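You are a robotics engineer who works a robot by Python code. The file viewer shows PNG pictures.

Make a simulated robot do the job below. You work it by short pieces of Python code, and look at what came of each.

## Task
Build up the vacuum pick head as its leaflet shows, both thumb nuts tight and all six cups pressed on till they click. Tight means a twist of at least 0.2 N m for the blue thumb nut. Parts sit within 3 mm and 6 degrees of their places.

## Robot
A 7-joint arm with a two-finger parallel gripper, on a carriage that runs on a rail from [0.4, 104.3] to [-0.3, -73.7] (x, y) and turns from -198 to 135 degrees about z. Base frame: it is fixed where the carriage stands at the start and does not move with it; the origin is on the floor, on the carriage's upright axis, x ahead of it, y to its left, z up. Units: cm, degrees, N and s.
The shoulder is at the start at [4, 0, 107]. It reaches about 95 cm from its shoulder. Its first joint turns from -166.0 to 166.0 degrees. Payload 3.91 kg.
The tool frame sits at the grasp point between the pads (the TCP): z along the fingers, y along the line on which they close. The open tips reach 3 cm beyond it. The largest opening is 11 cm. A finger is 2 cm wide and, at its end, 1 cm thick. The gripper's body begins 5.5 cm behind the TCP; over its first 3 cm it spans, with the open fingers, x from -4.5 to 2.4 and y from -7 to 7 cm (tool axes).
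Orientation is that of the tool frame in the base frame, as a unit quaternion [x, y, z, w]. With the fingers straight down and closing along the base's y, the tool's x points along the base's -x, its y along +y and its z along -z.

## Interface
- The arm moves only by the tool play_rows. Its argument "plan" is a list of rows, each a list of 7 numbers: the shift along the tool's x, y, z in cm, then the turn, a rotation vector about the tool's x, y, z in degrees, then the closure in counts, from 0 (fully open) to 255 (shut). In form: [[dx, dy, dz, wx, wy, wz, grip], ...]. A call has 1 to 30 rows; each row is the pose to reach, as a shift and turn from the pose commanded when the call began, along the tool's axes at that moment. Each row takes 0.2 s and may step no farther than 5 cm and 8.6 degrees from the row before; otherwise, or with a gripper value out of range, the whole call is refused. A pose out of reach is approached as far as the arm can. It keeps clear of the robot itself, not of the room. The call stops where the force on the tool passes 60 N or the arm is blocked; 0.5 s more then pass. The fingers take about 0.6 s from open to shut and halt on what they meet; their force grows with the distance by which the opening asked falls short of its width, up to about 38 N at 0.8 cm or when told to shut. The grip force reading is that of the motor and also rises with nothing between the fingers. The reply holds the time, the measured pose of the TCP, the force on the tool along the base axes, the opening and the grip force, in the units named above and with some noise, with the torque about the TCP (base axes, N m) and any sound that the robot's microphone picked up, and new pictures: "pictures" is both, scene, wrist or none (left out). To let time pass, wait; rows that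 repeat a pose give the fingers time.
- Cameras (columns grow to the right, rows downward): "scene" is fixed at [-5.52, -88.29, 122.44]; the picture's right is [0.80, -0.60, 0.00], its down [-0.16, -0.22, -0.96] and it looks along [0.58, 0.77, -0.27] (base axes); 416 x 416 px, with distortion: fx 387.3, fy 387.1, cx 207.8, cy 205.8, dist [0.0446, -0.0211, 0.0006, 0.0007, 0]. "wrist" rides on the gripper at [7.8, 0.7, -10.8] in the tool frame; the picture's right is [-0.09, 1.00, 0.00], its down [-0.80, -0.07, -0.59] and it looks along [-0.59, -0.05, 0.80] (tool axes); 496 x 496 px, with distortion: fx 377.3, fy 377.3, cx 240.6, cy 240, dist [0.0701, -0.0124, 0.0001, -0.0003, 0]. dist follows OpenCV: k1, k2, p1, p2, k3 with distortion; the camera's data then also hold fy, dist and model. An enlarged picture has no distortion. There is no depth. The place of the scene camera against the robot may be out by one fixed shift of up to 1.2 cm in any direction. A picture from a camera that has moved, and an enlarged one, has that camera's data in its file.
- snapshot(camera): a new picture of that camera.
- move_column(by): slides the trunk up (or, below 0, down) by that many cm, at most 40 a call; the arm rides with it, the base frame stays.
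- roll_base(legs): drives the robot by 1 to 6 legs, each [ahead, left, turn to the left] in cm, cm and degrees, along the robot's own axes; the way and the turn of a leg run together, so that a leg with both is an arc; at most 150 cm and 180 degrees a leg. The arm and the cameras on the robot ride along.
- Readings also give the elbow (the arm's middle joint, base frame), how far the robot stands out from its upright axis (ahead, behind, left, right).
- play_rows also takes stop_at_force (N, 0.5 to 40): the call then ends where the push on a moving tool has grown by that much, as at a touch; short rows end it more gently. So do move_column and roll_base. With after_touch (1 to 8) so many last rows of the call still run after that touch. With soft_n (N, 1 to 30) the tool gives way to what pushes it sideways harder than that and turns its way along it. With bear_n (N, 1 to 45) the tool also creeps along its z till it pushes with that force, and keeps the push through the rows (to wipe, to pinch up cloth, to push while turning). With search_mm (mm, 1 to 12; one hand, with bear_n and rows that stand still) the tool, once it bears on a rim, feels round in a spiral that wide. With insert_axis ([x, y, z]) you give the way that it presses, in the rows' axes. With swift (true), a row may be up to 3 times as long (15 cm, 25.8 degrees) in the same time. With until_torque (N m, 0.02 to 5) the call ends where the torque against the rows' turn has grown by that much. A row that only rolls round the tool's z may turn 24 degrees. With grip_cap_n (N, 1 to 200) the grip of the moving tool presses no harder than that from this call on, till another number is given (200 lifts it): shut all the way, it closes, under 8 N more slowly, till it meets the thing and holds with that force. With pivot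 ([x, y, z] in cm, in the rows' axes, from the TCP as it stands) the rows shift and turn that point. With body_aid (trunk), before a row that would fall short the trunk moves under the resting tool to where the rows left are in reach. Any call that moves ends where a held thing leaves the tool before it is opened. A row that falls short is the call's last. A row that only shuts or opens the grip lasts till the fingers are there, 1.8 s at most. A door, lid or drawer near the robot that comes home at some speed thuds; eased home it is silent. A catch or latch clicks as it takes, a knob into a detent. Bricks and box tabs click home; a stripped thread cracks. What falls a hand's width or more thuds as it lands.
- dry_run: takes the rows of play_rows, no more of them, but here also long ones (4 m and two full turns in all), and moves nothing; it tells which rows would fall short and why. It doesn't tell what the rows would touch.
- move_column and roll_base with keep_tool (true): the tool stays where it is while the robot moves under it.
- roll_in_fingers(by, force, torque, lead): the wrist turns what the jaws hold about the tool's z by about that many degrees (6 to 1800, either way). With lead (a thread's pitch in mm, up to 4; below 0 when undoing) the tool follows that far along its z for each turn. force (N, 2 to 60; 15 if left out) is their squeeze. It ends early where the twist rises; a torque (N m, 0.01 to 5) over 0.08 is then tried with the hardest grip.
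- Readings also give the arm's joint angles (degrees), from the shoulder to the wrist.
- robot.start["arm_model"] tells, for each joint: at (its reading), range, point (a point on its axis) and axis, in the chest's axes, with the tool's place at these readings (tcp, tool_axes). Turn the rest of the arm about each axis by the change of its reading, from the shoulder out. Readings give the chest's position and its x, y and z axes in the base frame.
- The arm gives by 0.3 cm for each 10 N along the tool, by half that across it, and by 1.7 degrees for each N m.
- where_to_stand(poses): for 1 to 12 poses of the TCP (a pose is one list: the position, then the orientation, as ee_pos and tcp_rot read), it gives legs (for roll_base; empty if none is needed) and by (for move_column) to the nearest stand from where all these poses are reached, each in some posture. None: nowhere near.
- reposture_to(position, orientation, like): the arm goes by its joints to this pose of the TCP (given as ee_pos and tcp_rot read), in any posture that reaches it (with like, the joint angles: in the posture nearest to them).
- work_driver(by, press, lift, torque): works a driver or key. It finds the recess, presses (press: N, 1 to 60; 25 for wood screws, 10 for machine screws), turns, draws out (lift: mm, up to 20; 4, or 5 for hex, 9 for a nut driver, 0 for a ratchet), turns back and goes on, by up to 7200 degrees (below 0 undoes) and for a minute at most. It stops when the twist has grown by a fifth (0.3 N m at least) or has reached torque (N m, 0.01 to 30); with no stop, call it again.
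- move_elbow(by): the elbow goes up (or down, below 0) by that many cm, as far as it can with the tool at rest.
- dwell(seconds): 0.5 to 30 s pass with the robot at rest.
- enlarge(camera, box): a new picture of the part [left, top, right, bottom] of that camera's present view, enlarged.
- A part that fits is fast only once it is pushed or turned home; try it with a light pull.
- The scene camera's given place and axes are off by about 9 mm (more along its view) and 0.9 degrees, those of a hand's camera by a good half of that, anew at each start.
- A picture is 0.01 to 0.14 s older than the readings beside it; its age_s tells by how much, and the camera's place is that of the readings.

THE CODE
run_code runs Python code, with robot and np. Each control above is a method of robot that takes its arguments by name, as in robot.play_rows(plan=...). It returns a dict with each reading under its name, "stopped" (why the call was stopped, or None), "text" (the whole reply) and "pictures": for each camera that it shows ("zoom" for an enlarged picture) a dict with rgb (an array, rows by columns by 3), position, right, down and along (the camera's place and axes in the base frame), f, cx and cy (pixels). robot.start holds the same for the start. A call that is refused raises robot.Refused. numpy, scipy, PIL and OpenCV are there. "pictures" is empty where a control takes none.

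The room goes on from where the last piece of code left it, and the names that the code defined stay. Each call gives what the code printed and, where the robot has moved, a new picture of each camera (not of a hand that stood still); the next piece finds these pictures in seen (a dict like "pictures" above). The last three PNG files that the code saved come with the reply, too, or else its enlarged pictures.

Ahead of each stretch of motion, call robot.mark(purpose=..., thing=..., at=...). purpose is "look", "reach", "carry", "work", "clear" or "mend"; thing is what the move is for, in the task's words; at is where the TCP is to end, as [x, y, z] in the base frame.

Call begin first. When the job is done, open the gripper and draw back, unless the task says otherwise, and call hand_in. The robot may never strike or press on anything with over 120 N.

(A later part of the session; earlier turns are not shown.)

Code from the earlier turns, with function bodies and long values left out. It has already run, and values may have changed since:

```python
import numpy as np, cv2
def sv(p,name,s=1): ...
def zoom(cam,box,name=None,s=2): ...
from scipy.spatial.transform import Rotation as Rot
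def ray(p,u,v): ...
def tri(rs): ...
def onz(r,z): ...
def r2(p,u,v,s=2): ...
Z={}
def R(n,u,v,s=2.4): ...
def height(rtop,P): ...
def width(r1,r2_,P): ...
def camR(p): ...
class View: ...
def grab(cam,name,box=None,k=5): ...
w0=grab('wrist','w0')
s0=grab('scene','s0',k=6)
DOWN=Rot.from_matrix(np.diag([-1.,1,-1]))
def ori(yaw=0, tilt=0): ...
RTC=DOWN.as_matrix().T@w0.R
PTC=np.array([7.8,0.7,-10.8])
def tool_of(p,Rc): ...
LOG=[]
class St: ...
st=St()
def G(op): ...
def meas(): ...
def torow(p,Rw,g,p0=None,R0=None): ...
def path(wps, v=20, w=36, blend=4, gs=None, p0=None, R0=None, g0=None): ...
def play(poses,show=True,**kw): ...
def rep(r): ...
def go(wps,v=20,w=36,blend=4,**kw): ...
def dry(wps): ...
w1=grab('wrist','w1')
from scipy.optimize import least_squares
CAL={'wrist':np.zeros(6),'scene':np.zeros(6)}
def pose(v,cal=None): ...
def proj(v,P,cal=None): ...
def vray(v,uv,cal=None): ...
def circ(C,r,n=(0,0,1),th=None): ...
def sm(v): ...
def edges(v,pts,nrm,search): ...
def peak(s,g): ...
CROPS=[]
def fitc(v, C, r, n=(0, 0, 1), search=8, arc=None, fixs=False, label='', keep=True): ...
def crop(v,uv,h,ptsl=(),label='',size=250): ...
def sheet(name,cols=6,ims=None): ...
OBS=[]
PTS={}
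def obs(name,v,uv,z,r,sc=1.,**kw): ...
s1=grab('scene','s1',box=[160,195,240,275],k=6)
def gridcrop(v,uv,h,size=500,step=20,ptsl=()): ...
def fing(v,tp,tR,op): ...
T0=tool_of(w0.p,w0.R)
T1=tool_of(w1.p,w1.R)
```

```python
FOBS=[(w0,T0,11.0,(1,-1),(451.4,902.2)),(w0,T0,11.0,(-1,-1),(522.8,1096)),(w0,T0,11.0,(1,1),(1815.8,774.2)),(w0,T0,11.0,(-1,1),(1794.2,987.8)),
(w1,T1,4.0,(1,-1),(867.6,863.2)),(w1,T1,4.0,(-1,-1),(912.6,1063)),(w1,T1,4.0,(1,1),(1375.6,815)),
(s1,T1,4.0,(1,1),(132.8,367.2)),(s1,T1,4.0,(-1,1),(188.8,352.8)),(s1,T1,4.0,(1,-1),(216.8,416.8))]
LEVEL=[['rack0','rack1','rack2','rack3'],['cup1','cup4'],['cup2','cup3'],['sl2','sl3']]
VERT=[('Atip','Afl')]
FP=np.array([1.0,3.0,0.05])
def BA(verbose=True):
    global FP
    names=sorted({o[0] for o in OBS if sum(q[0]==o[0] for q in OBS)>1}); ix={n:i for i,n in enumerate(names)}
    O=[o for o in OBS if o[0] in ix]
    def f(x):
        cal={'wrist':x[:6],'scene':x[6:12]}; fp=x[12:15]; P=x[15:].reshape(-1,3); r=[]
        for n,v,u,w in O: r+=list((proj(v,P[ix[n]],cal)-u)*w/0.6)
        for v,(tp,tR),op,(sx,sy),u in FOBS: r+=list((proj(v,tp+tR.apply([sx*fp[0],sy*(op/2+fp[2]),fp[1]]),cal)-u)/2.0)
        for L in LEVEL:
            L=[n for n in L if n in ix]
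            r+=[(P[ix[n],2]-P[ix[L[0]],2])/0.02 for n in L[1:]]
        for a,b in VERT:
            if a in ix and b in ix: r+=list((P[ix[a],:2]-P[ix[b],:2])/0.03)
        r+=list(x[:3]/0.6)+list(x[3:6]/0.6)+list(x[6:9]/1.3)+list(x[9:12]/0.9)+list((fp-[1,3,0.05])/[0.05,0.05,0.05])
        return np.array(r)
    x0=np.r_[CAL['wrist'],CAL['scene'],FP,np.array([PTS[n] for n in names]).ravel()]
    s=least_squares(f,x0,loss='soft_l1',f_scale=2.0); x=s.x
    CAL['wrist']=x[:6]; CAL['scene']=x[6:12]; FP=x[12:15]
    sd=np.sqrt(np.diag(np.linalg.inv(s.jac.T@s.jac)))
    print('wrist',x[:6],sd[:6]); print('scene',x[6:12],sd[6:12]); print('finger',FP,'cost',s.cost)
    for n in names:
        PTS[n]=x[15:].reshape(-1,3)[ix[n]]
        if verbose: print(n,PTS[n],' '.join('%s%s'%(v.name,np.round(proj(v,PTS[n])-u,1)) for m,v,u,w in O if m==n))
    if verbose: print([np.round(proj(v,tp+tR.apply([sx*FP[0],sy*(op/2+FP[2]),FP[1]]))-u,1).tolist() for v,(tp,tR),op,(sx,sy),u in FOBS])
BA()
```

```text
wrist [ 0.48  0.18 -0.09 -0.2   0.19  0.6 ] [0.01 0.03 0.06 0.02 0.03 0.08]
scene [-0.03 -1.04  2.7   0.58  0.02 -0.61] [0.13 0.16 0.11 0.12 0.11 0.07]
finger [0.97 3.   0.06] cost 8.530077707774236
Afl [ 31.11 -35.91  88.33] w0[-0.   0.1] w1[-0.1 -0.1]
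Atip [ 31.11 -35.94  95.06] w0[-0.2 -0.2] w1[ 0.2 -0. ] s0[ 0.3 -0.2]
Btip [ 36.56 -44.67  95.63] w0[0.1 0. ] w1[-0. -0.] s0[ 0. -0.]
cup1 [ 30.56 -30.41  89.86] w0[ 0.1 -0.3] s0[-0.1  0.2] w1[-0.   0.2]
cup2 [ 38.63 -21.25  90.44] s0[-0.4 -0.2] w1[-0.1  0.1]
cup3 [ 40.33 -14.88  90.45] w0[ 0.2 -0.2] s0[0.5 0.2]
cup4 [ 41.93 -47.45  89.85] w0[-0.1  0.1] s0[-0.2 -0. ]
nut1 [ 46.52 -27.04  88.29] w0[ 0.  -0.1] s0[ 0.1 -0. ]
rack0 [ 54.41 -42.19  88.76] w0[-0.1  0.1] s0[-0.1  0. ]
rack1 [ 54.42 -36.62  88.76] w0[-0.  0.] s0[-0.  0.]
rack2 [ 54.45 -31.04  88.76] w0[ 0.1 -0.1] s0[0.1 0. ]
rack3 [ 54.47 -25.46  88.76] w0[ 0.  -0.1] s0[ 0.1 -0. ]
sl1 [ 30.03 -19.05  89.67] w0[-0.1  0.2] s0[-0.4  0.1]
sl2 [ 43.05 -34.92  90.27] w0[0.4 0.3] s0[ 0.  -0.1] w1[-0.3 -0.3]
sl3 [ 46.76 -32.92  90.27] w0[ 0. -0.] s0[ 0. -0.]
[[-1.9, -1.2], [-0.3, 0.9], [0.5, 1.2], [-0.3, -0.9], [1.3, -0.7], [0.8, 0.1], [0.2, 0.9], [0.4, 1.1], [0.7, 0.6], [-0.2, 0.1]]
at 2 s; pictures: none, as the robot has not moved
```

```python
def hgt(v,uv,P): return height(vray(v,uv),np.asarray(P,float))
def zview(z,cam,name):
    v=View(); v.cam=cam; v.name=name; v.img=z['rgb']; v.f=z['f']; v.cx=z['cx']; v.cy=z['cy']; v.p=np.array(z['position']); v.R=camR(z); return v
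ZV={k:zview(z,'scene' if k[0]=='s' else 'wrist',k) for k,z in Z.items()}
def R(n,u,v,s=2.4): return vray(ZV[n],((u+.5)/s-.5,(v+.5)/s-.5))
A=PTS['Atip']
for nm,uv in [('top',(797,316)),('shoulder',(797,398)),('fl top',(796,793)),('fl bot',(796,822)),('foot',(795,925))]: print(nm,height(R('s_front',*uv),A))
print('d shaft',width(R('s_front',751,600),R('s_front',841,600),A-[0,0,4]),'flange',width(R('s_front',712,795),R('s_front',880,795),A-[0,0,7]),'tip',width(R('s_front',765,370),R('s_front',829,370),A),'foot',width(R('s_front',751,890),R('s_front',841,890),A-[0,0,8]))
c=PTS['cup1']; print('cup bottom',height(R('s_front',538,768),c),'lip',width(R('s_front',421,537),R('s_front',650,537),c),'bell',width(R('s_front',440,650),R('s_front',634,650),c-[0,0,2]),'neck',width(R('s_front',473,760),R('s_front',602,760),c-[0,0,3.5]))
s=PTS['sl1']; print('sleeve bottom',height(R('s_front',121,482),s),'od',width(R('s_front',48,285),R('s_front',183,282),s),'id',width(R('s_front',72,282),R('s_front',158,282),s))
print('nut bottom',height(R('s_mid',198,233),PTS['nut1']))
T=86.25
print('base',onz(R('s_left',507,245),T), onz(R('s_head',720,737),T))
for i,uv in enumerate([(456,211),(409,189),(366,168),(519,198),(473,177),(429,157)]):
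    obs('H%d'%i,s0,uv,91.5,0.64,.75,search=4,arc=(100,260) if i==3 else None,fixs=(i==3)); print(onz(vray(s0,OBS[-1][2]),91.5))
sheet('a.png')
```

```text
top [ 31.11 -35.95  95.06]
shoulder [ 31.11 -35.95  93.92]
fl top [ 31.11 -35.94  88.27]
fl bot [ 31.11 -35.94  87.85]
foot [ 31.1  -35.94  86.33]
d shaft 1.16849275112701 flange 2.207814826643613 tip 0.8165839867340505 foot 1.1859045093494005
cup bottom [ 30.57 -30.42  86.31] lip 3.152357324220116 bell 2.692478078383379 neck 1.7994060496977426
sleeve bottom [ 30.03 -19.05  86.29] od 2.0593742329620675 id 1.312377759314028
nut bottom [ 46.55 -27.07  86.86]
base [44.35 23.75 86.25] [46.54 -5.32 86.25]
H0 s0 [608.05 282.09] 0.634 0.17
[47.54  3.81 91.5 ]
H1 s0 [545.18 252.23] 0.629 0.17
[47.56  9.83 91.5 ]
H2 s0 [487.34 224.77] 0.624 0.19
[47.58 15.85 91.5 ]
H3 s0 [696.54 264.97] 0.64 0.15
[52.38  3.85 91.5 ]
H4 s0 [631.72 236.75] 0.627 0.16
[52.38  9.84 91.5 ]
H5 s0 [571.78 210.57] 0.622 0.18
[52.4  15.85 91.5 ]
at 2 s; pictures: a.png
```

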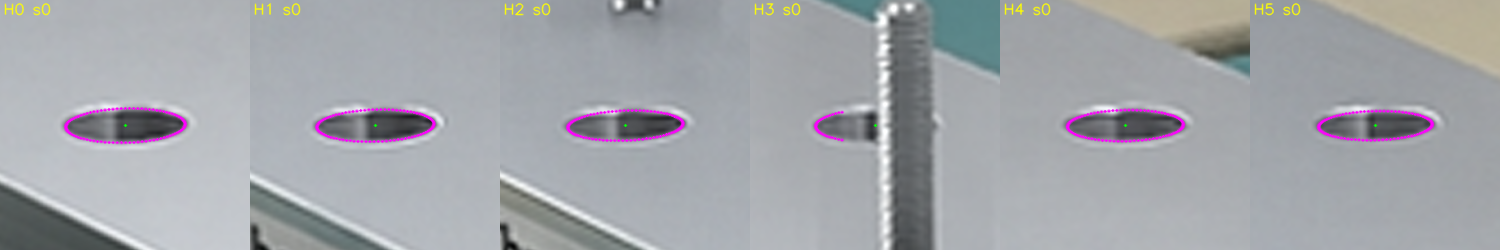

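```python
T=86.3
def aim(P,Rw):
    # command that should bring the measured pose to (P,Rw), given the present tracking offset
    return np.array(P,float)+(st.p-st.mp), (st.R*st.mR.inv())*Rw
p,Rw=aim([31.11,-35.94,93.9],ori(0))
r=go([(p,Rw,G(2.4))],v=10)
w2=grab('wrist','w2',box=[150,90,330,290]); sv(w2.img,'a.png',1)
```

```text
t 4.0 cmd [ 31.18 -36.15  93.93] meas [ 31.16 -36.22  94.1 ] ee [30.95, -36.17, 93.95] drot [0.16 0.07 0.02] F [0.3, -0.2, 0.0] M [-0.03, -0.04, 0.0] open 2.39 0.1 q [23.0, 29.7, -36.9, 115.9, 26.1, 42.6, -76.0] stop: None ["joints allow a turn about the tool's z of: [280.0, -170.0]"]
at 4 s; pictures: scene, wrist, a.png
```

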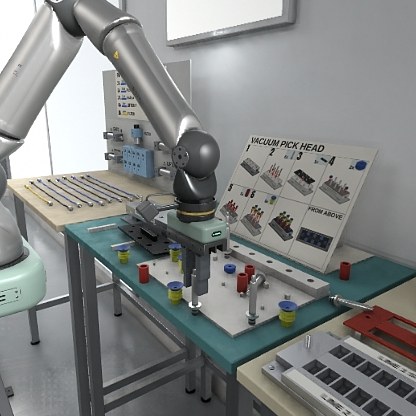

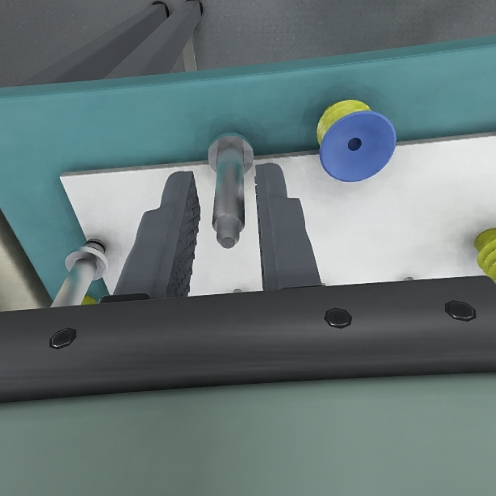

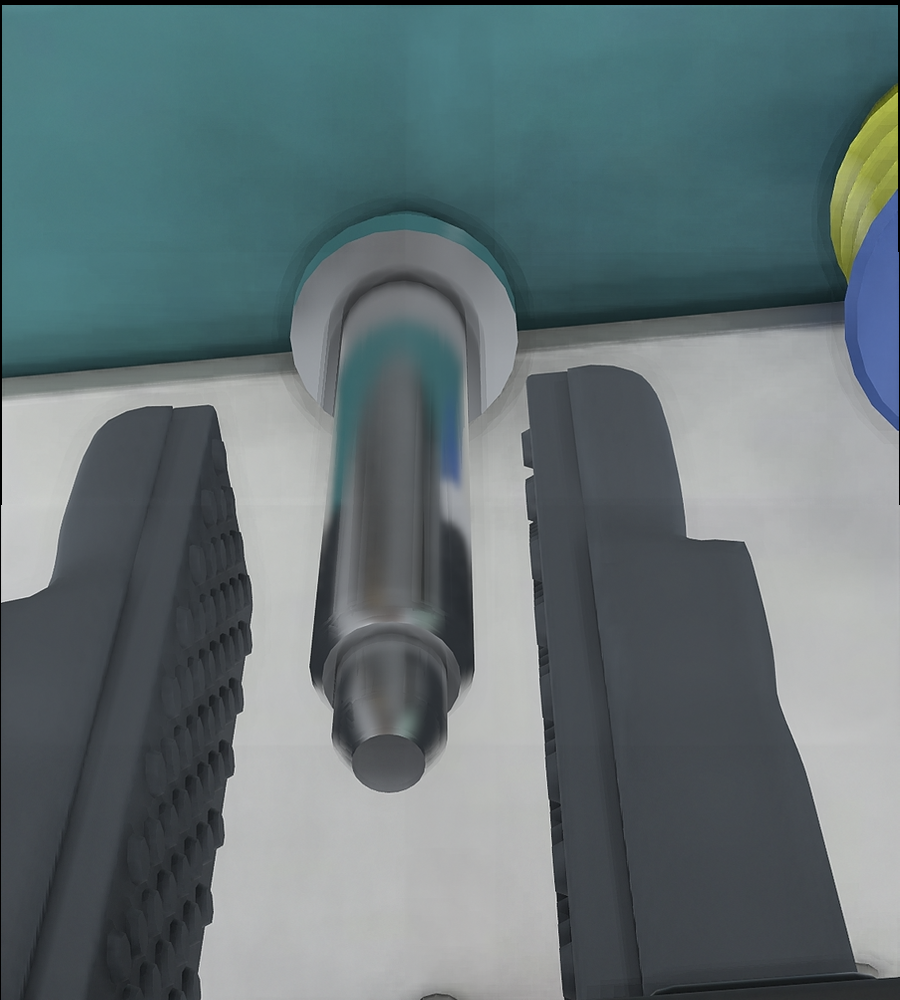

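```python
def reobs(name,v,r,add=True,**kw):
    pr=proj(v,PTS[name]); u,rr,e=fitc(v,PTS[name],r,label=name+' '+v.name,**kw)
    if add: OBS[:]=[o for o in OBS if not(o[0]==name and o[1] is v)]; OBS.append((name,v,u,1.0))
    print(name,v.name,'resid px',u-pr,'r',round(rr,3),round(e,2),'pos',onz(vray(v,u),PTS[name][2])); return u
reobs('Atip',w2,0.247,search=14); reobs('Afl',w2,1.09,search=12,arc=[(130,260),(-80,50)])
sheet('a.png')
print(meas()[0])
```

```text
Atip w2 resid px [-16.31 -13.54] r 0.224 1.4 pos [ 30.99 -36.04  95.06]
Afl w2 resid px [-13.18  -6.33] r 1.12 1.3 pos [ 31.04 -36.03  88.33]
[ 31.16 -36.22  94.1 ]
at 4 s; pictures: a.png
```

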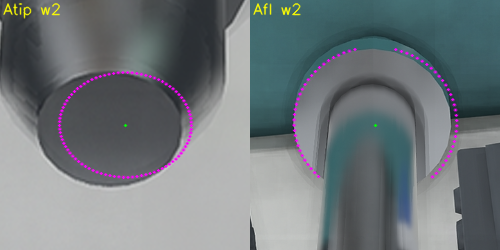

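```python
reobs('Atip',w2,0.247,search=35); reobs('Afl',w2,1.09,search=30,arc=[(130,260),(-80,50)])
sheet('a.png')
for l in LOG: print(l[0],l[2],l[4],l[5])
```

```text
Atip w2 resid px [-17.98 -21.36] r 0.261 1.4 pos [ 30.92 -36.04  95.06]
Afl w2 resid px [-17.81  -6.95] r 1.082 0.29 pos [ 31.03 -36.07  88.33]
[ 30.8 -36.4 100. ] [ 30.73 -36.19  99.97] [ 30.56 -36.18  99.68] [-0.  1.  0. -0.]
[ 31.18 -36.15  93.93] [ 31.16 -36.22  94.1 ] [ 30.95 -36.17  93.95] [-0.  1.  0.  0.]
at 4 s; pictures: a.png
```

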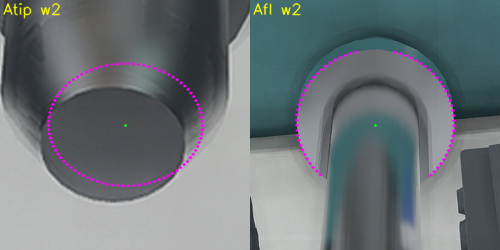

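```python
OBS[:]=[o for o in OBS if o[1] is not w2]
w2=grab('wrist','w2'); s2=grab('scene','s2',box=[160,225,240,305],k=6)
sv(w2.img,'a.png',0.6); sv(np.hstack([s1.img,s2.img]),'b.png',1.5)
```

```text
at 4 s; pictures: a.png, b.png
```

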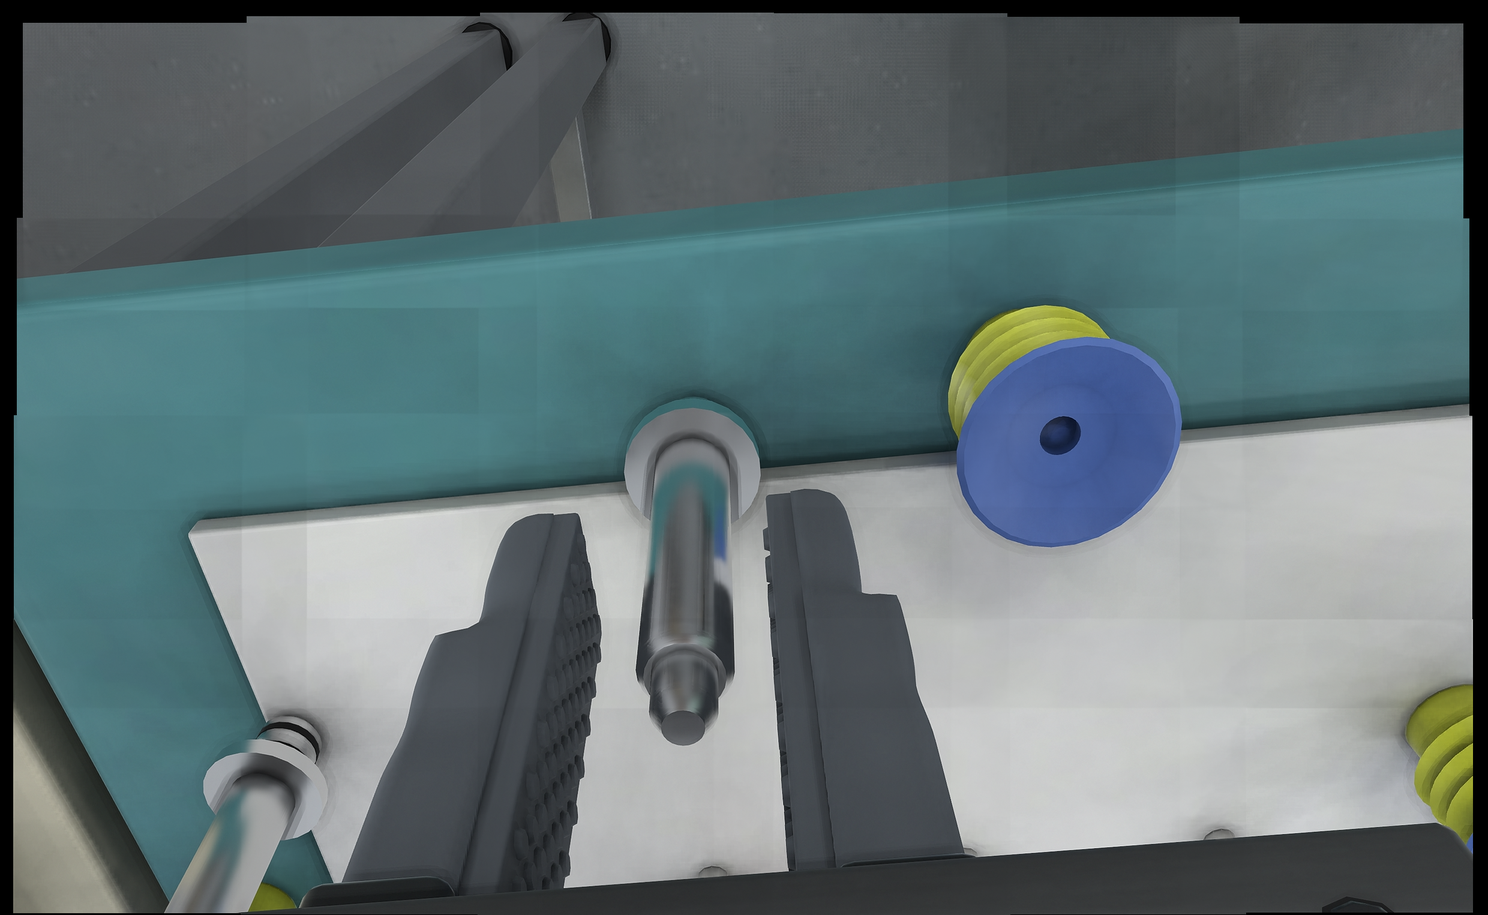

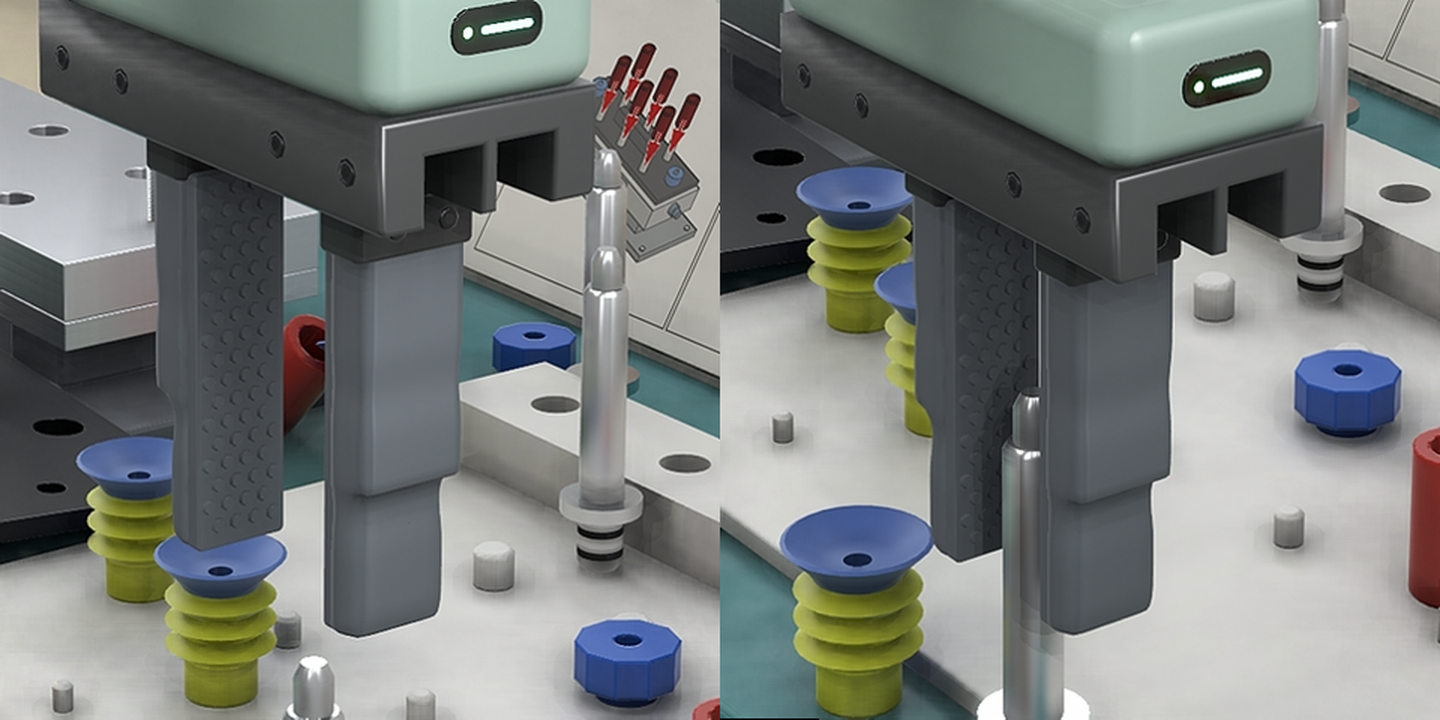

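```python
def pose(v,cal=None,d=None):
    c=(cal or CAL)[v.cam]
    p,Rc=v.p+v.R@c[:3], v.R@Rot.from_rotvec(np.radians(c[3:])).as_matrix()
    d=getattr(v,'d',None) if d is None else d
    if d is not None and v.cam=='wrist':
        tp=v.p-v.R@RTC.T@PTC; dR=Rot.from_rotvec(np.radians(d[3:])).as_matrix()
        p=tp+d[:3]+dR@(p-tp); Rc=dR@Rc
    return p,Rc
def proj(v,P,cal=None,d=None):
    p,Rc=pose(v,cal,d); q=(np.asarray(P,float)-p)@Rc
    return np.stack([v.cx+v.f*q[...,0]/q[...,2],v.cy+v.f*q[...,1]/q[...,2]],-1)
def tpose(v,d=None):
    tp,tR=tool_of(v.p,v.R); d=getattr(v,'d',np.zeros(6)) if d is None else d
    return tp+d[:3],Rot.from_rotvec(np.radians(d[3:]))*tR
obs('Atip',w2,(683,727.5),95.06,0.247,.6,search=3)
obs('Afl',w2,(692,470),88.33,1.09,.6,arc=[(130,260),(-80,50)])
obs('cup1',w2,(1069,440),89.86,1.58,.6)
obs('cup1h',w2,(1060,435),89.2,0.29,.6); obs('cup1h',w1,(987,338),89.2,0.29,.6); obs('cup1h',w0,(928,368),89.2,0.29,.6); obs('cup1h',s0,(518,527),89.2,0.29,.75,search=3)
obs('Bfl',w2,(265,797),88.9,1.09,.6,arc=[(150,230),(-70,60)]); obs('Bfl',w0,(566,549),88.9,1.09,.6,arc=[(150,240),(-70,60)])
sheet('a.png')
sheet('b.png',4,[gridcrop(w0,(900,695),25,360,10),gridcrop(w1,(497,720),25,360,10),gridcrop(w2,(317,888),25,360,10),gridcrop(s0,(1038,990),25,360,10),
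 gridcrop(ZV['s_grip'],(200,55),40,360,10),gridcrop(s1,(275,60),50,360,20),gridcrop(s2,(285,90),50,360,20),gridcrop(s2,(220,410),25,360,10)])
```

```text
Atip w2 [1138.12 1213.36] 0.244 0.09
Afl w2 [1153.61  789.36] 1.076 0.3
cup1 w2 [1779.55  746.48] 1.569 0.35
cup1h w2 [1766.56  725.89] 0.299 0.07
cup1h w1 [1646.04  564.48] 0.299 0.09
cup1h w0 [1547.72  614.09] 0.296 0.09
cup1h s0 [691.2  702.91] 0.29 0.06
Bfl w2 [ 438.04 1329.55] 1.078 0.19
Bfl w0 [942.77 910.98] 1.086 0.16
at 4 s; pictures: a.png, b.png
```

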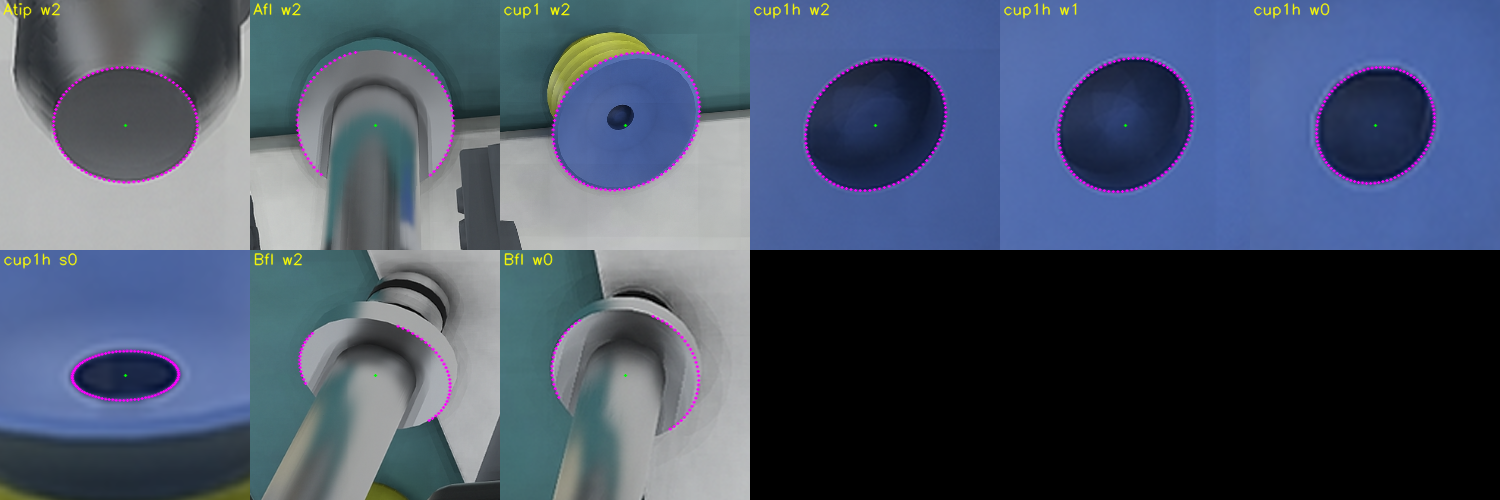

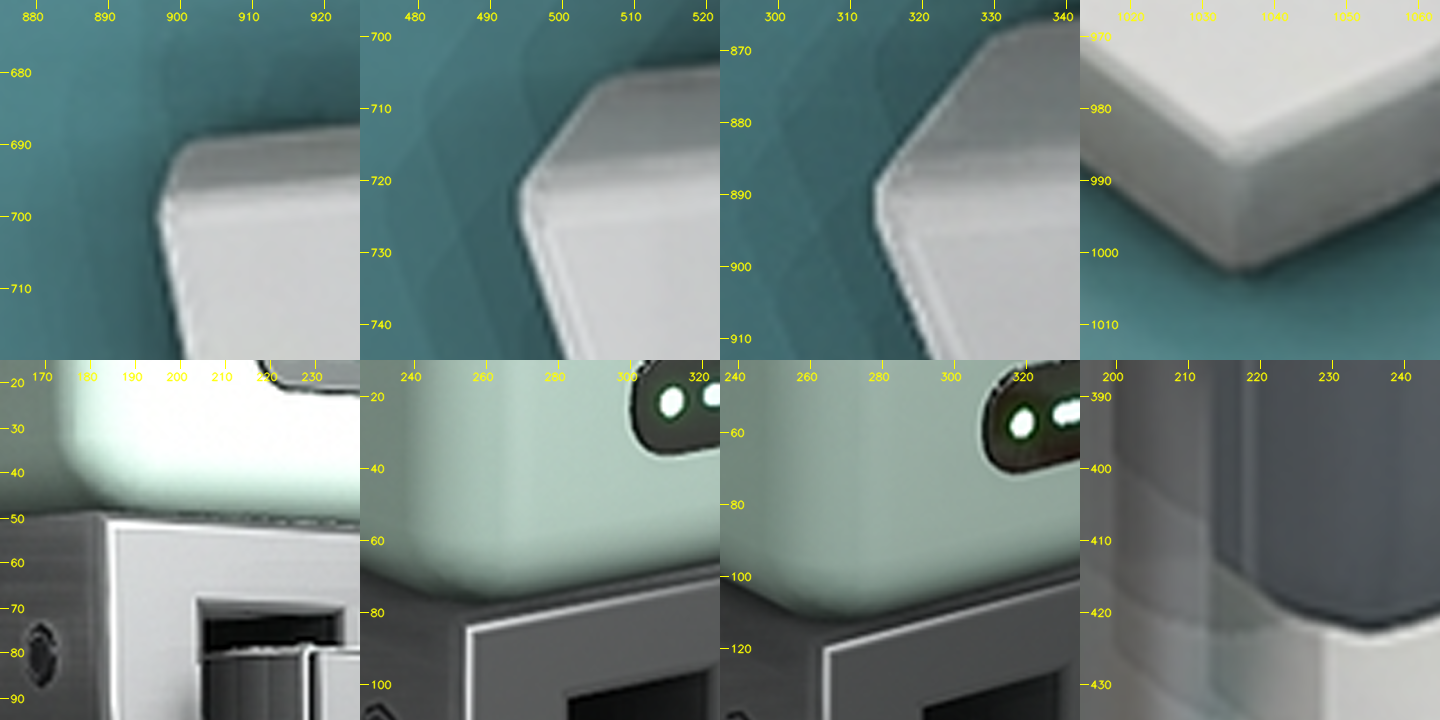

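```python
OBS[:]=[o for o in OBS if o[0]!='Bfl']
def man(name,v,u,z=None,w=0.6):
    OBS[:]=[o for o in OBS if not(o[0]==name and o[1] is v)]; OBS.append((name,v,np.array(u,float),w))
    if name not in PTS: PTS[name]=onz(vray(v,u),z)
man('tc',w0,(897.5,698.5),86.9); man('tc',w1,(495,720)); man('tc',w2,(314,888.5)); man('tc',s0,(1035,987))
FOBS=[(v,{id(T0):w0,id(T1):w1}[id(t)],op,s,u) for v,t,op,s,u in FOBS]
FOBS+=[(s2,w2,2.4,(1,-1),(213.3,412.5)),(ZV['s_grip'],w0,11,(1,-1),(528/2.4,828/2.4)),(ZV['s_grip'],w0,11,(1,1),(203/2.4,751/2.4)),(ZV['s_grip'],w0,11,(-1,1),(299/2.4,746/2.4))]
GOBS=[(0,ZV['s_grip'],w0,(224.3,10.1)),(0,s1,w1,(311.6,21.7)),(0,s2,w2,(319,57.4)),(1,ZV['s_grip'],w0,(184.6,51.2)),(1,s1,w1,(255.5,84.7)),(1,s2,w2,(264.7,120.5))]
GP=np.array([[0,-5.5,-9.],[2.4,-5.5,-7.5]])
VERT=[('Atip','Afl'),('cup1','cup1h')]
def BA(verbose=True,sp=0.1,sr=0.1,only=None):
    global FP,GP
    names=sorted({o[0] for o in OBS if sum(q[0]==o[0] for q in OBS)>1}); ix={n:i for i,n in enumerate(names)}
    O=[o for o in OBS if o[0] in ix]
    Vs=[]
    for o in O:
        if o[1].cam=='wrist' and o[1] not in Vs: Vs.append(o[1])
    iv={id(v):i for i,v in enumerate(Vs)}; n0=21+6*len(Vs)
    def f(x):
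        cal={'wrist':x[:6],'scene':x[6:12]}; fp=x[12:15]; gp=x[15:21].reshape(2,3); D=x[21:n0].reshape(-1,6); P=x[n0:].reshape(-1,3); r=[]
        dv=lambda v: D[iv[id(v)]] if id(v) in iv else None
        PS={}
        def pj(v,Q):
            if id(v) not in PS: PS[id(v)]=pose(v,cal,dv(v))
            p,Rc=PS[id(v)]; q=(Q-p)@Rc; return np.array([v.cx+v.f*q[0]/q[2],v.cy+v.f*q[1]/q[2]])
        TP={}
        def tp_(w):
            if id(w) not in TP: a,b=tpose(w,dv(w)); TP[id(w)]=(a,b.as_matrix())
            return TP[id(w)]
        for n,v,u,w in O: r+=list((pj(v,P[ix[n]])-u)*w/0.4)
        for v,w,op,(sx,sy),u in FOBS:
            tp,tR=tp_(w); r+=list((pj(v,tp+tR@[sx*fp[0],sy*(op/2+fp[2]),fp[1]])-u)/1.5)
        for k,v,w,u in GOBS:
            tp,tR=tp_(w); r+=list((pj(v,tp+tR@gp[k])-u)/0.4)
        for L in LEVEL:
            L=[n for n in L if n in ix]
            r+=[(P[ix[n],2]-P[ix[L[0]],2])/0.01 for n in L[1:]]
        for a,b in VERT:
            if a in ix and b in ix: r+=list((P[ix[a],:2]-P[ix[b],:2])/0.02)
        r+=list(x[:3]/0.6)+list(x[3:6]/0.6)+list(x[6:9]/1.3)+list(x[9:12]/0.9)+list((fp-[1,3,0.05])/[0.05,0.05,0.05])+list((gp-GP).ravel()/3)+list((D/np.r_[[sp]*3,[sr]*3]).ravel())
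        return np.array(r)
    x0=np.r_[CAL['wrist'],CAL['scene'],FP,GP.ravel(),np.array([getattr(v,'d',np.zeros(6)) for v in Vs]).ravel(),np.array([PTS[n] for n in names]).ravel()]
    s=least_squares(f,x0,loss='soft_l1',f_scale=2.0,max_nfev=40); x=s.x
    CAL['wrist']=x[:6]; CAL['scene']=x[6:12]; FP=x[12:15]; GP=x[15:21].reshape(2,3)
    sd=np.sqrt(np.diag(np.linalg.inv(s.jac.T@s.jac)))
    print('wrist',x[:6],sd[:6]); print('scene',x[6:12],sd[6:12]); print('finger',FP,GP.ravel(),'cost',s.cost)
    for i,v in enumerate(Vs):
        v.d=x[21+6*i:27+6*i]; print(v.name,'d',v.d,'true',tpose(v)[0],'sd',sd[21+6*i:27+6*i])
    for n in names:
        PTS[n]=x[n0:].reshape(-1,3)[ix[n]]
        if verbose and (only is None or n.startswith(only)): print(n,PTS[n],' '.join('%s%s'%(v.name,np.round(proj(v,PTS[n])-u,1)) for m,v,u,w in O if m==n))
BA()
```

```text
wrist [ 0.58  0.22 -0.13 -0.09 -0.13  0.57] [0.03 0.05 0.06 0.13 0.11 0.06]
scene [-0.03 -1.09  2.4   0.49  0.08 -0.56] [0.13 0.14 0.19 0.1  0.1  0.08]
finger [0.97 3.   0.08] [ 0.67 -5.64 -8.81  2.22 -5.44 -7.38] cost 11.80391946756013
w0 d [-0.01  0.01  0.05  0.01 -0.    0.02] true [ 23.48 -37.97 118.29] sd [0.07 0.07 0.07 0.06 0.07 0.06]
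w1 d [-0.01 -0.08 -0.07 -0.03  0.01 -0.04] true [ 30.72 -36.27  99.91] sd [0.06 0.06 0.06 0.06 0.06 0.06]
w2 d [ 0.02  0.05  0.01  0.03 -0.01  0.02] true [ 31.17 -36.16  94.1 ] sd [0.06 0.06 0.07 0.06 0.07 0.06]
Afl [ 31.1  -36.03  88.19] w0[-0.   0.3] w1[-0.  -0.1] w2[ 0. -0.]
Atip [ 31.1  -36.03  94.97] w0[-0.  -0.1] w1[ 0.1 -0.1] s0[ 0.1 -0. ] w2[-0.1  0. ]
Btip [ 36.56 -44.81  95.56] w0[ 0.  -0.1] w1[0. 0.] s0[ 0.1 -0.1]
cup1 [ 30.54 -30.51  89.77] w0[-0.1  0.1] s0[ 0.  -0.1] w1[0.2 0. ] w2[-0.1 -0.1]
cup1h [ 30.54 -30.51  89.32] w2[0. 0.] w1[ 0.  -0.1] w0[-0.1  0. ] s0[0.  0.1]
cup2 [ 38.6  -21.41  90.37] s0[-0.1 -0.1] w1[-0.  0.]
cup3 [ 40.32 -15.    90.37] w0[ 0.1 -0.2] s0[0.4 0. ]
cup4 [ 41.93 -47.64  89.77] w0[ 0.  -0.1] s0[ 0.1 -0.1]
nut1 [ 46.52 -27.18  88.18] w0[ 0. -0.] s0[ 0. -0.]
rack0 [ 54.43 -42.39  88.65] w0[ 0. -0.] s0[0. 0.]
rack1 [ 54.44 -36.8   88.65] w0[-0.  0.] s0[-0. -0.]
rack2 [ 54.46 -31.21  88.65] w0[0. 0.] s0[-0.  0.]
rack3 [ 54.48 -25.62  88.65] w0[-0.   0.1] s0[-0.1 -0. ]
sl1 [ 30.01 -19.13  89.57] w0[-0.   0.1] s0[-0.2  0. ]
sl2 [ 43.04 -35.06  90.17] w0[0.1 0. ] s0[-0.1  0.1] w1[-0.1  0. ]
sl3 [ 46.78 -33.06  90.17] w0[-0.  0.] s0[-0. -0.]
tc [ 31.99 -45.28  86.71] w0[ 0.2 -0.4] w1[-0.6  0.4] w2[ 0.3 -0.1] s0[-0.2  0. ]
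at 4 s; pictures: none, as the robot has not moved
```

```python
T=86.2
p=st.p+[0,0.13,0]
r=play([(p,st.R,G(2.0)),(p,st.R,G(1.6)),(p,st.R,G(1.2)),(p,st.R,255)])
st.mp,st.mR=st.p,st.R
for i in range(6): PTS['H%d'%i]=onz(vray(s0,[o for o in OBS if o[0]=='H%d'%i][0][2]),91.4); print(PTS['H%d'%i])
if r['opening']>0.7:
    robot.mark(purpose='carry',thing='stem',at=[52.4,15.8,97.6])
    r=go([(st.p+[0,0,8],ori(0)),([48,5,104],ori(0)),([52.4,15.8,102.2],ori(0))],v=22,blend=5)
    w3=grab('wrist','w3'); sv(w3.img,'a.png',0.6)
    s3=grab('scene','s3',box=[120,150,200,240],k=6); sv(s3.img,'b.png',2)
```

```text
t 5.4 cmd [ 31.18 -36.02  93.93] meas [ 31.17 -36.21  94.09] ee [30.96, -36.17, 93.94] drot [0.17 0.06 0.03] F [-0.3, 0.2, 0.1] M [0.04, 0.0, 0.01] open 1.09 34.4 q [23.0, 29.7, -36.9, 115.9, 26.2, 42.6, -76.0] stop: None ['mean force: [0.11, 0.29, 0.0]', "joints allow a turn about the tool's z of: [280.0, -170.0]"]
[47.54  3.68 91.4 ]
[47.56  9.69 91.4 ]
[47.58 15.7  91.4 ]
[52.38  3.7  91.4 ]
[52.38  9.67 91.4 ]
[52.39 15.68 91.4 ]
t 9.4 cmd [ 52.4  15.8 102.2] meas [ 52.41  16.09 102.16] ee [52.29, 15.96, 101.97] drot [ 0.    0.02 -0.01] F [0.2, 0.3, 0.0] M [-0.02, 0.01, 0.0] open 1.09 34.6 q [-35.8, 26.0, -22.5, 100.5, 11.7, 55.7, 8.7] stop: None ["joints allow a turn about the tool's z of: [200.0, -240.0]"]
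at 9 s; pictures: scene, wrist, a.png, b.png
```

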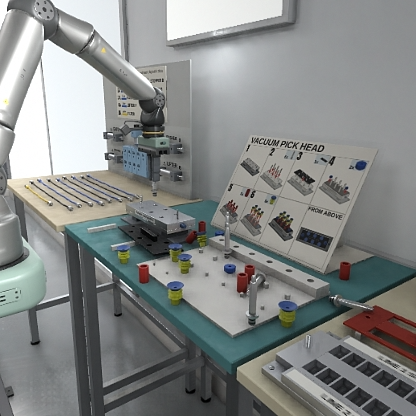

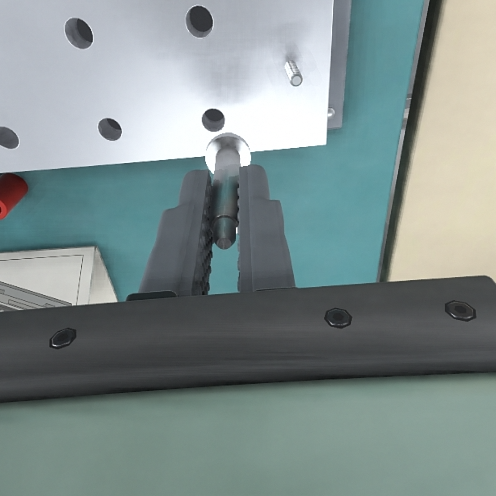

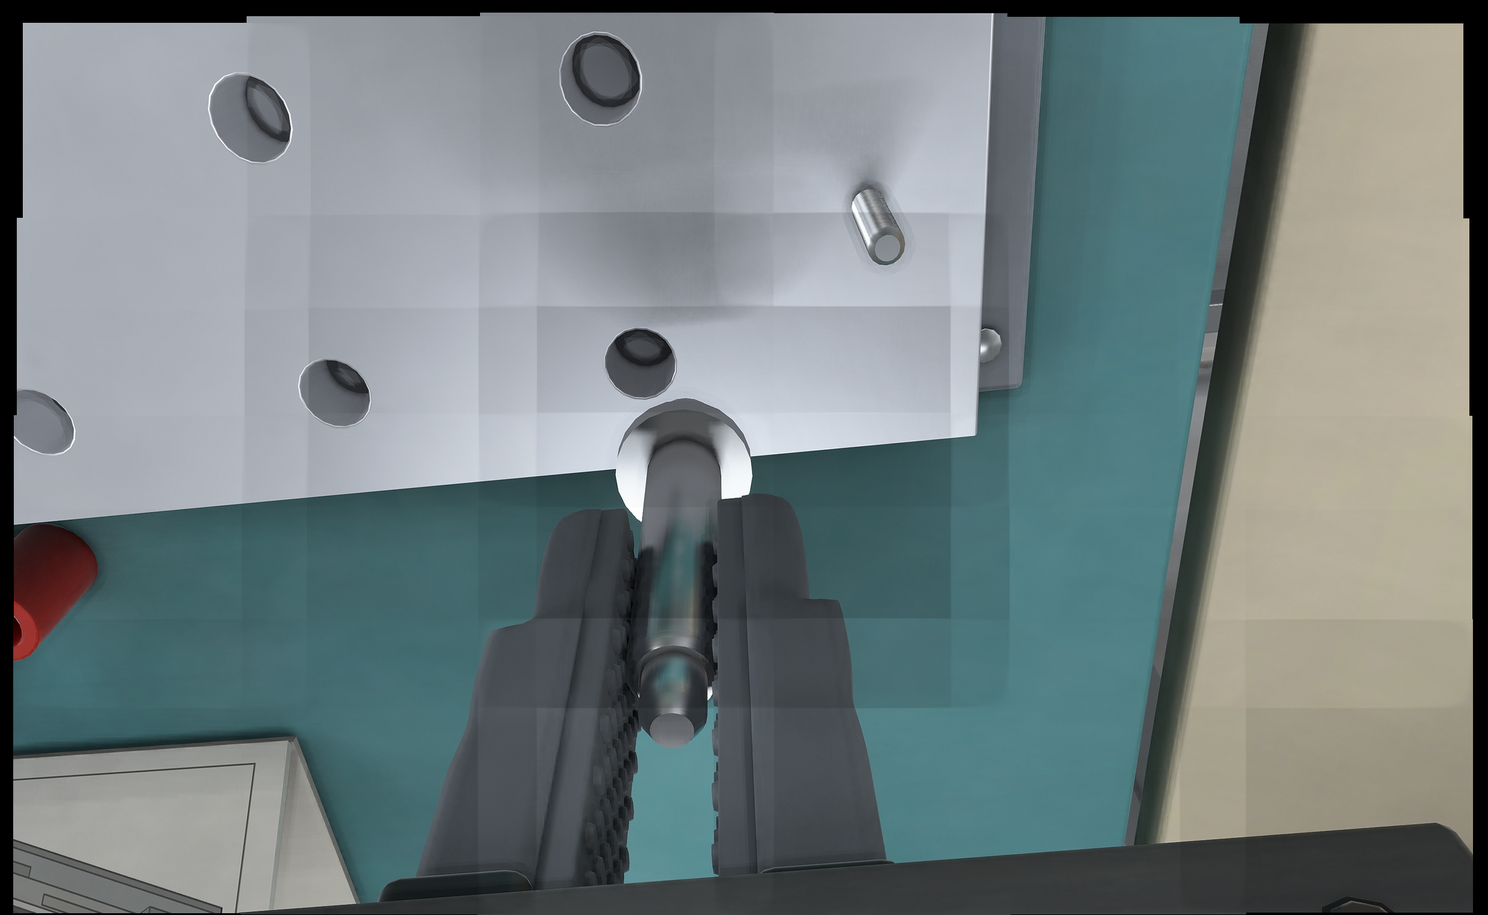

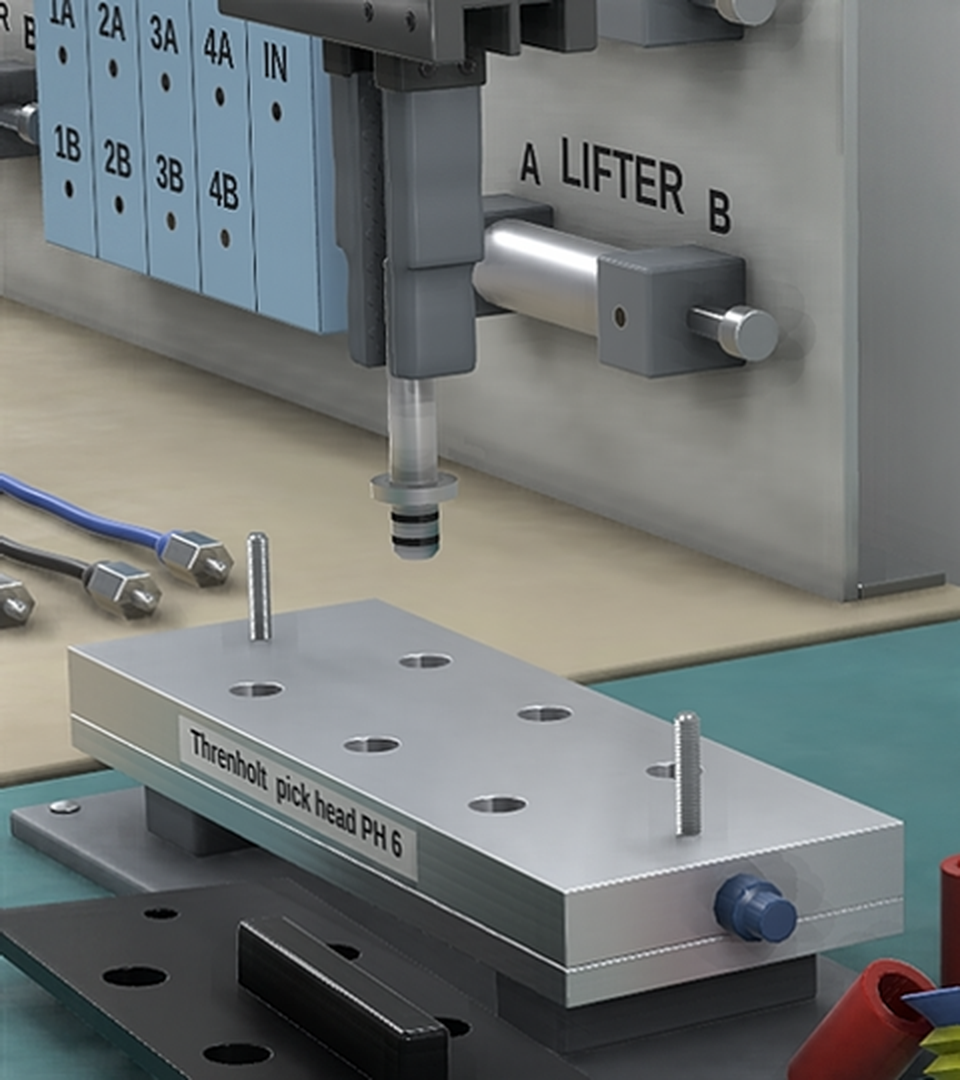

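```python
print(st.r['text'])
for n,uv,arc in [('H1',(250,117),None),('H2',(600,79),None),('H4',(335,393),None),('H5',(641,363),None),('H3',(42,421),(-110,110))]: obs(n,w3,uv,91.4,0.63,.6,arc=arc)
obs('stud1',w3,(887,247),94.4,0.19,.6,search=4); man('stud1',s0,((366.5+.5)/.75-.5,(111+.5)/.75-.5),w=0.4)
LEVEL.append(['H%d'%i for i in range(6)])
for i in range(6): OBS[:]=[(o[0],o[1],o[2],0.5 if (o[0]=='H%d'%i and o[1] is s0) else o[3]) for o in OBS]
OBS[:]=[o for o in OBS if not(o[0]=='H3' and o[1] is s0)]+[('H3',s0,np.array([696.54,264.97]),0.15)]
FOBS+=[(s3,w3,1.09,(1,-1),(388/2,371/2))]
BA(only=('H','stud'))
def intool(v,P): tp,tR=tpose(v); return tR.inv().apply(np.asarray(P)-tp)
def fromtool(v,Q): tp,tR=tpose(v); return tp+tR.apply(Q)
def stem_in_hand(v,ztip,search=25):
    tp,tR=tpose(v); out=[]
    for z,r,arc,S in [(ztip,0.245,None,12),(ztip+6.78,1.085,[(140,250),(-70,40)],search)]:
        C=fromtool(v,[0,0,z]) if not hasattr(v,'guess') else fromtool(v,[v.guess,0,z])
        u,rr,e=fitc(v,C,r,n=tR.apply([0,0,-1]),arc=arc,search=S)
        o,d=vray(v,u); o=intool(v,o); d=tR.inv().apply(d); Q=o+d*(z-o[2])/d[2]; out.append(Q); print('in hand',Q,round(rr,3),round(e,2))
    return out
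print('before',intool(w2,PTS['Atip']),intool(w2,PTS['Afl']))
w3.guess=0.07
Q=stem_in_hand(w3,intool(w2,PTS['Atip'])[2])
sheet('a.png')
```

```text
time_s: 9.4
ee_pos: [52.29, 15.96, 101.97]
tcp_rot: [-0.001, 1.0, 0.0, 0.001]
wrist_force: [0.2, 0.3, 0.0]
ft_torque: [-0.02, 0.01, 0.0]
opening: 1.09
finger_force: 34.6
joint angles: [-35.8, 26.0, -22.5, 100.5, 11.7, 55.7, 8.7]
elbow: [20.84, 10.6, 139.77]
joints allow a turn about the tool's z of: [200.0, -240.0]
trunk travel left (down, up): [-51.5, 7.5]
robot x, y, heading: [0.2, 0.32, 0.0]
stands out: [57.2, 20.9, 125.4, 94.7]
chest position: [-0.03, -0.06, 107.09]
chest axes: [[1.0, 0.0, 0.0], [0.0, 1.0, 0.0], [0.0, 0.0, 1.0]]
H1 w3 [417.37 198.19] 0.669 0.43
H2 w3 [1000.61  134.05] 0.665 0.36
H4 w3 [557.88 655.3 ] 0.67 0.45
H5 w3 [1066.72  605.61] 0.672 0.46
H3 w3 [ 63.85 703.72] 0.667 0.21
stud1 w3 [1478.81  413.29] 0.198 0.07
wrist [ 0.57  0.22 -0.13 -0.1  -0.12  0.57] [0.03 0.05 0.06 0.12 0.1  0.06]
scene [-0.   -1.07  2.41  0.51  0.04 -0.57] [0.12 0.13 0.19 0.09 0.08 0.07]
finger [0.97 3.   0.08] [ 0.67 -5.64 -8.81  2.21 -5.44 -7.37] cost 12.368110842878178
w0 d [-0.02  0.01  0.05  0.   -0.    0.04] true [ 23.47 -37.97 118.29] sd [0.06 0.06 0.07 0.06 0.06 0.06]
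w1 d [-0.02 -0.07 -0.06 -0.04  0.01 -0.03] true [ 30.71 -36.26  99.91] sd [0.06 0.06 0.06 0.06 0.06 0.06]
w2 d [ 0.01  0.06  0.01  0.03 -0.01  0.03] true [ 31.17 -36.16  94.11] sd [0.06 0.06 0.06 0.06 0.07 0.06]
w3 d [ 0.02 -0.   -0.01  0.01  0.   -0.02] true [ 52.43  16.08 102.15] sd [0.08 0.1  0.08 0.1  0.1  0.1 ]
H1 [47.24  9.16 91.59] s0[0.1 0. ] w3[ 0. -0.]
H2 [47.26 15.18 91.59] s0[-0.1 -0.1] w3[-0.  0.]
H3 [52.04  3.14 91.59] w3[ 0. -0.] s0[0.7 0.3]
H4 [52.05  9.15 91.59] s0[ 0.3 -0. ] w3[ 0. -0.]
H5 [52.06 15.16 91.59] s0[ 0.  -0.2] w3[-0. -0.]
stud1 [49.71 19.6  94.29] w3[-0.  0.] s0[-0.7  0.2]
before [ 0.07  0.13 -0.86] [0.08 0.13 5.92]
in hand [ 0.04  0.   -0.86] 0.248 0.12
in hand [ 0.06 -0.01  5.92] 1.093 0.29
at 9 s; pictures: a.png
```

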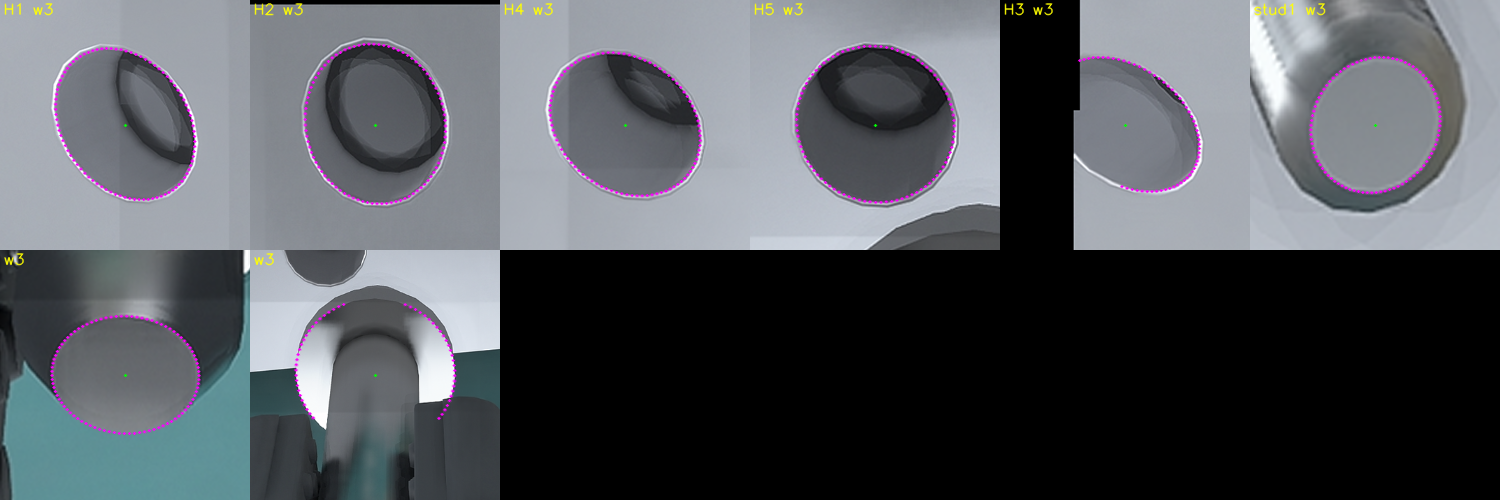

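```python
r=go([([52.12,15.17,99.9],ori(0))],v=5)
def locate(v,feats,sp=0.15,sr=0.12,show=True):
    # pose error of a wrist view from known round features: (name, radius, arc)
    v.d=np.zeros(6); U=[]
    for ft in feats:
        n,rad=ft[:2]; arc=ft[2] if len(ft)>2 else None; q=proj(v,PTS[n])
        if not(15<q[0]<v.img.shape[1]-15 and 15<q[1]<v.img.shape[0]-15): continue
        u,rr,e=fitc(v,PTS[n],rad,search=18,arc=arc,label=n)
        if e<0.7 and abs(rr/rad-1)<0.06: U.append((n,u))
        else: print('skip',n,round(rr,3),round(e,2))
    f=lambda d: np.r_[np.concatenate([(proj(v,PTS[n],None,d)-u)/0.6 for n,u in U]),d[:3]/sp,d[3:]/sr]
    s=least_squares(f,np.zeros(6),loss='soft_l1',f_scale=2); v.d=s.x; v.U=U
    if show: print(v.name,'d',v.d,'true',tpose(v)[0],'rot',(tpose(v)[1]*DOWN.inv()).as_rotvec(degrees=True),' '.join('%s%s'%(n,np.round(proj(v,PTS[n])-u,1)) for n,u in U))
w4=grab('wrist','w4',box=[0,0,400,200]); sv(w4.img,'a.png',0.6)
locate(w4,[('H1',0.665),('H2',0.665),('H4',0.665),('stud1',0.198)])
print('foot',fromtool(w4,[0.06,-0.01,7.9]),PTS['H5'])
s4=grab('scene','s4',box=[125,175,190,235],k=6); sv(s4.img,'b.png',2.5); sheet('c.png')
```

```text
t 10.7 cmd [52.12 15.17 99.9 ] meas [52.04 15.25 99.91] ee [51.93, 15.27, 99.68] drot [-0.01 -0.03  0.05] F [-0.7, 0.3, 0.4] M [-0.01, 0.02, -0.03] open 1.09 34.6 q [-34.9, 26.9, -22.0, 103.1, 12.4, 52.3, 7.5] stop: None ["joints allow a turn about the tool's z of: [200.0, -240.0]"]
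w4 d [-0.03  0.09  0.03  0.01  0.01 -0.04] true [52.   15.34 99.94] rot [ 0.   -0.02  0.01] H1[-0.2 -0. ] H2[ 0.3 -0. ] H4[0.  0.1] stud1[-0.2  0. ]
foot [51.95 15.33 92.04] [52.06 15.16 91.59]
at 11 s; pictures: scene, wrist, a.png, b.png, c.png
```

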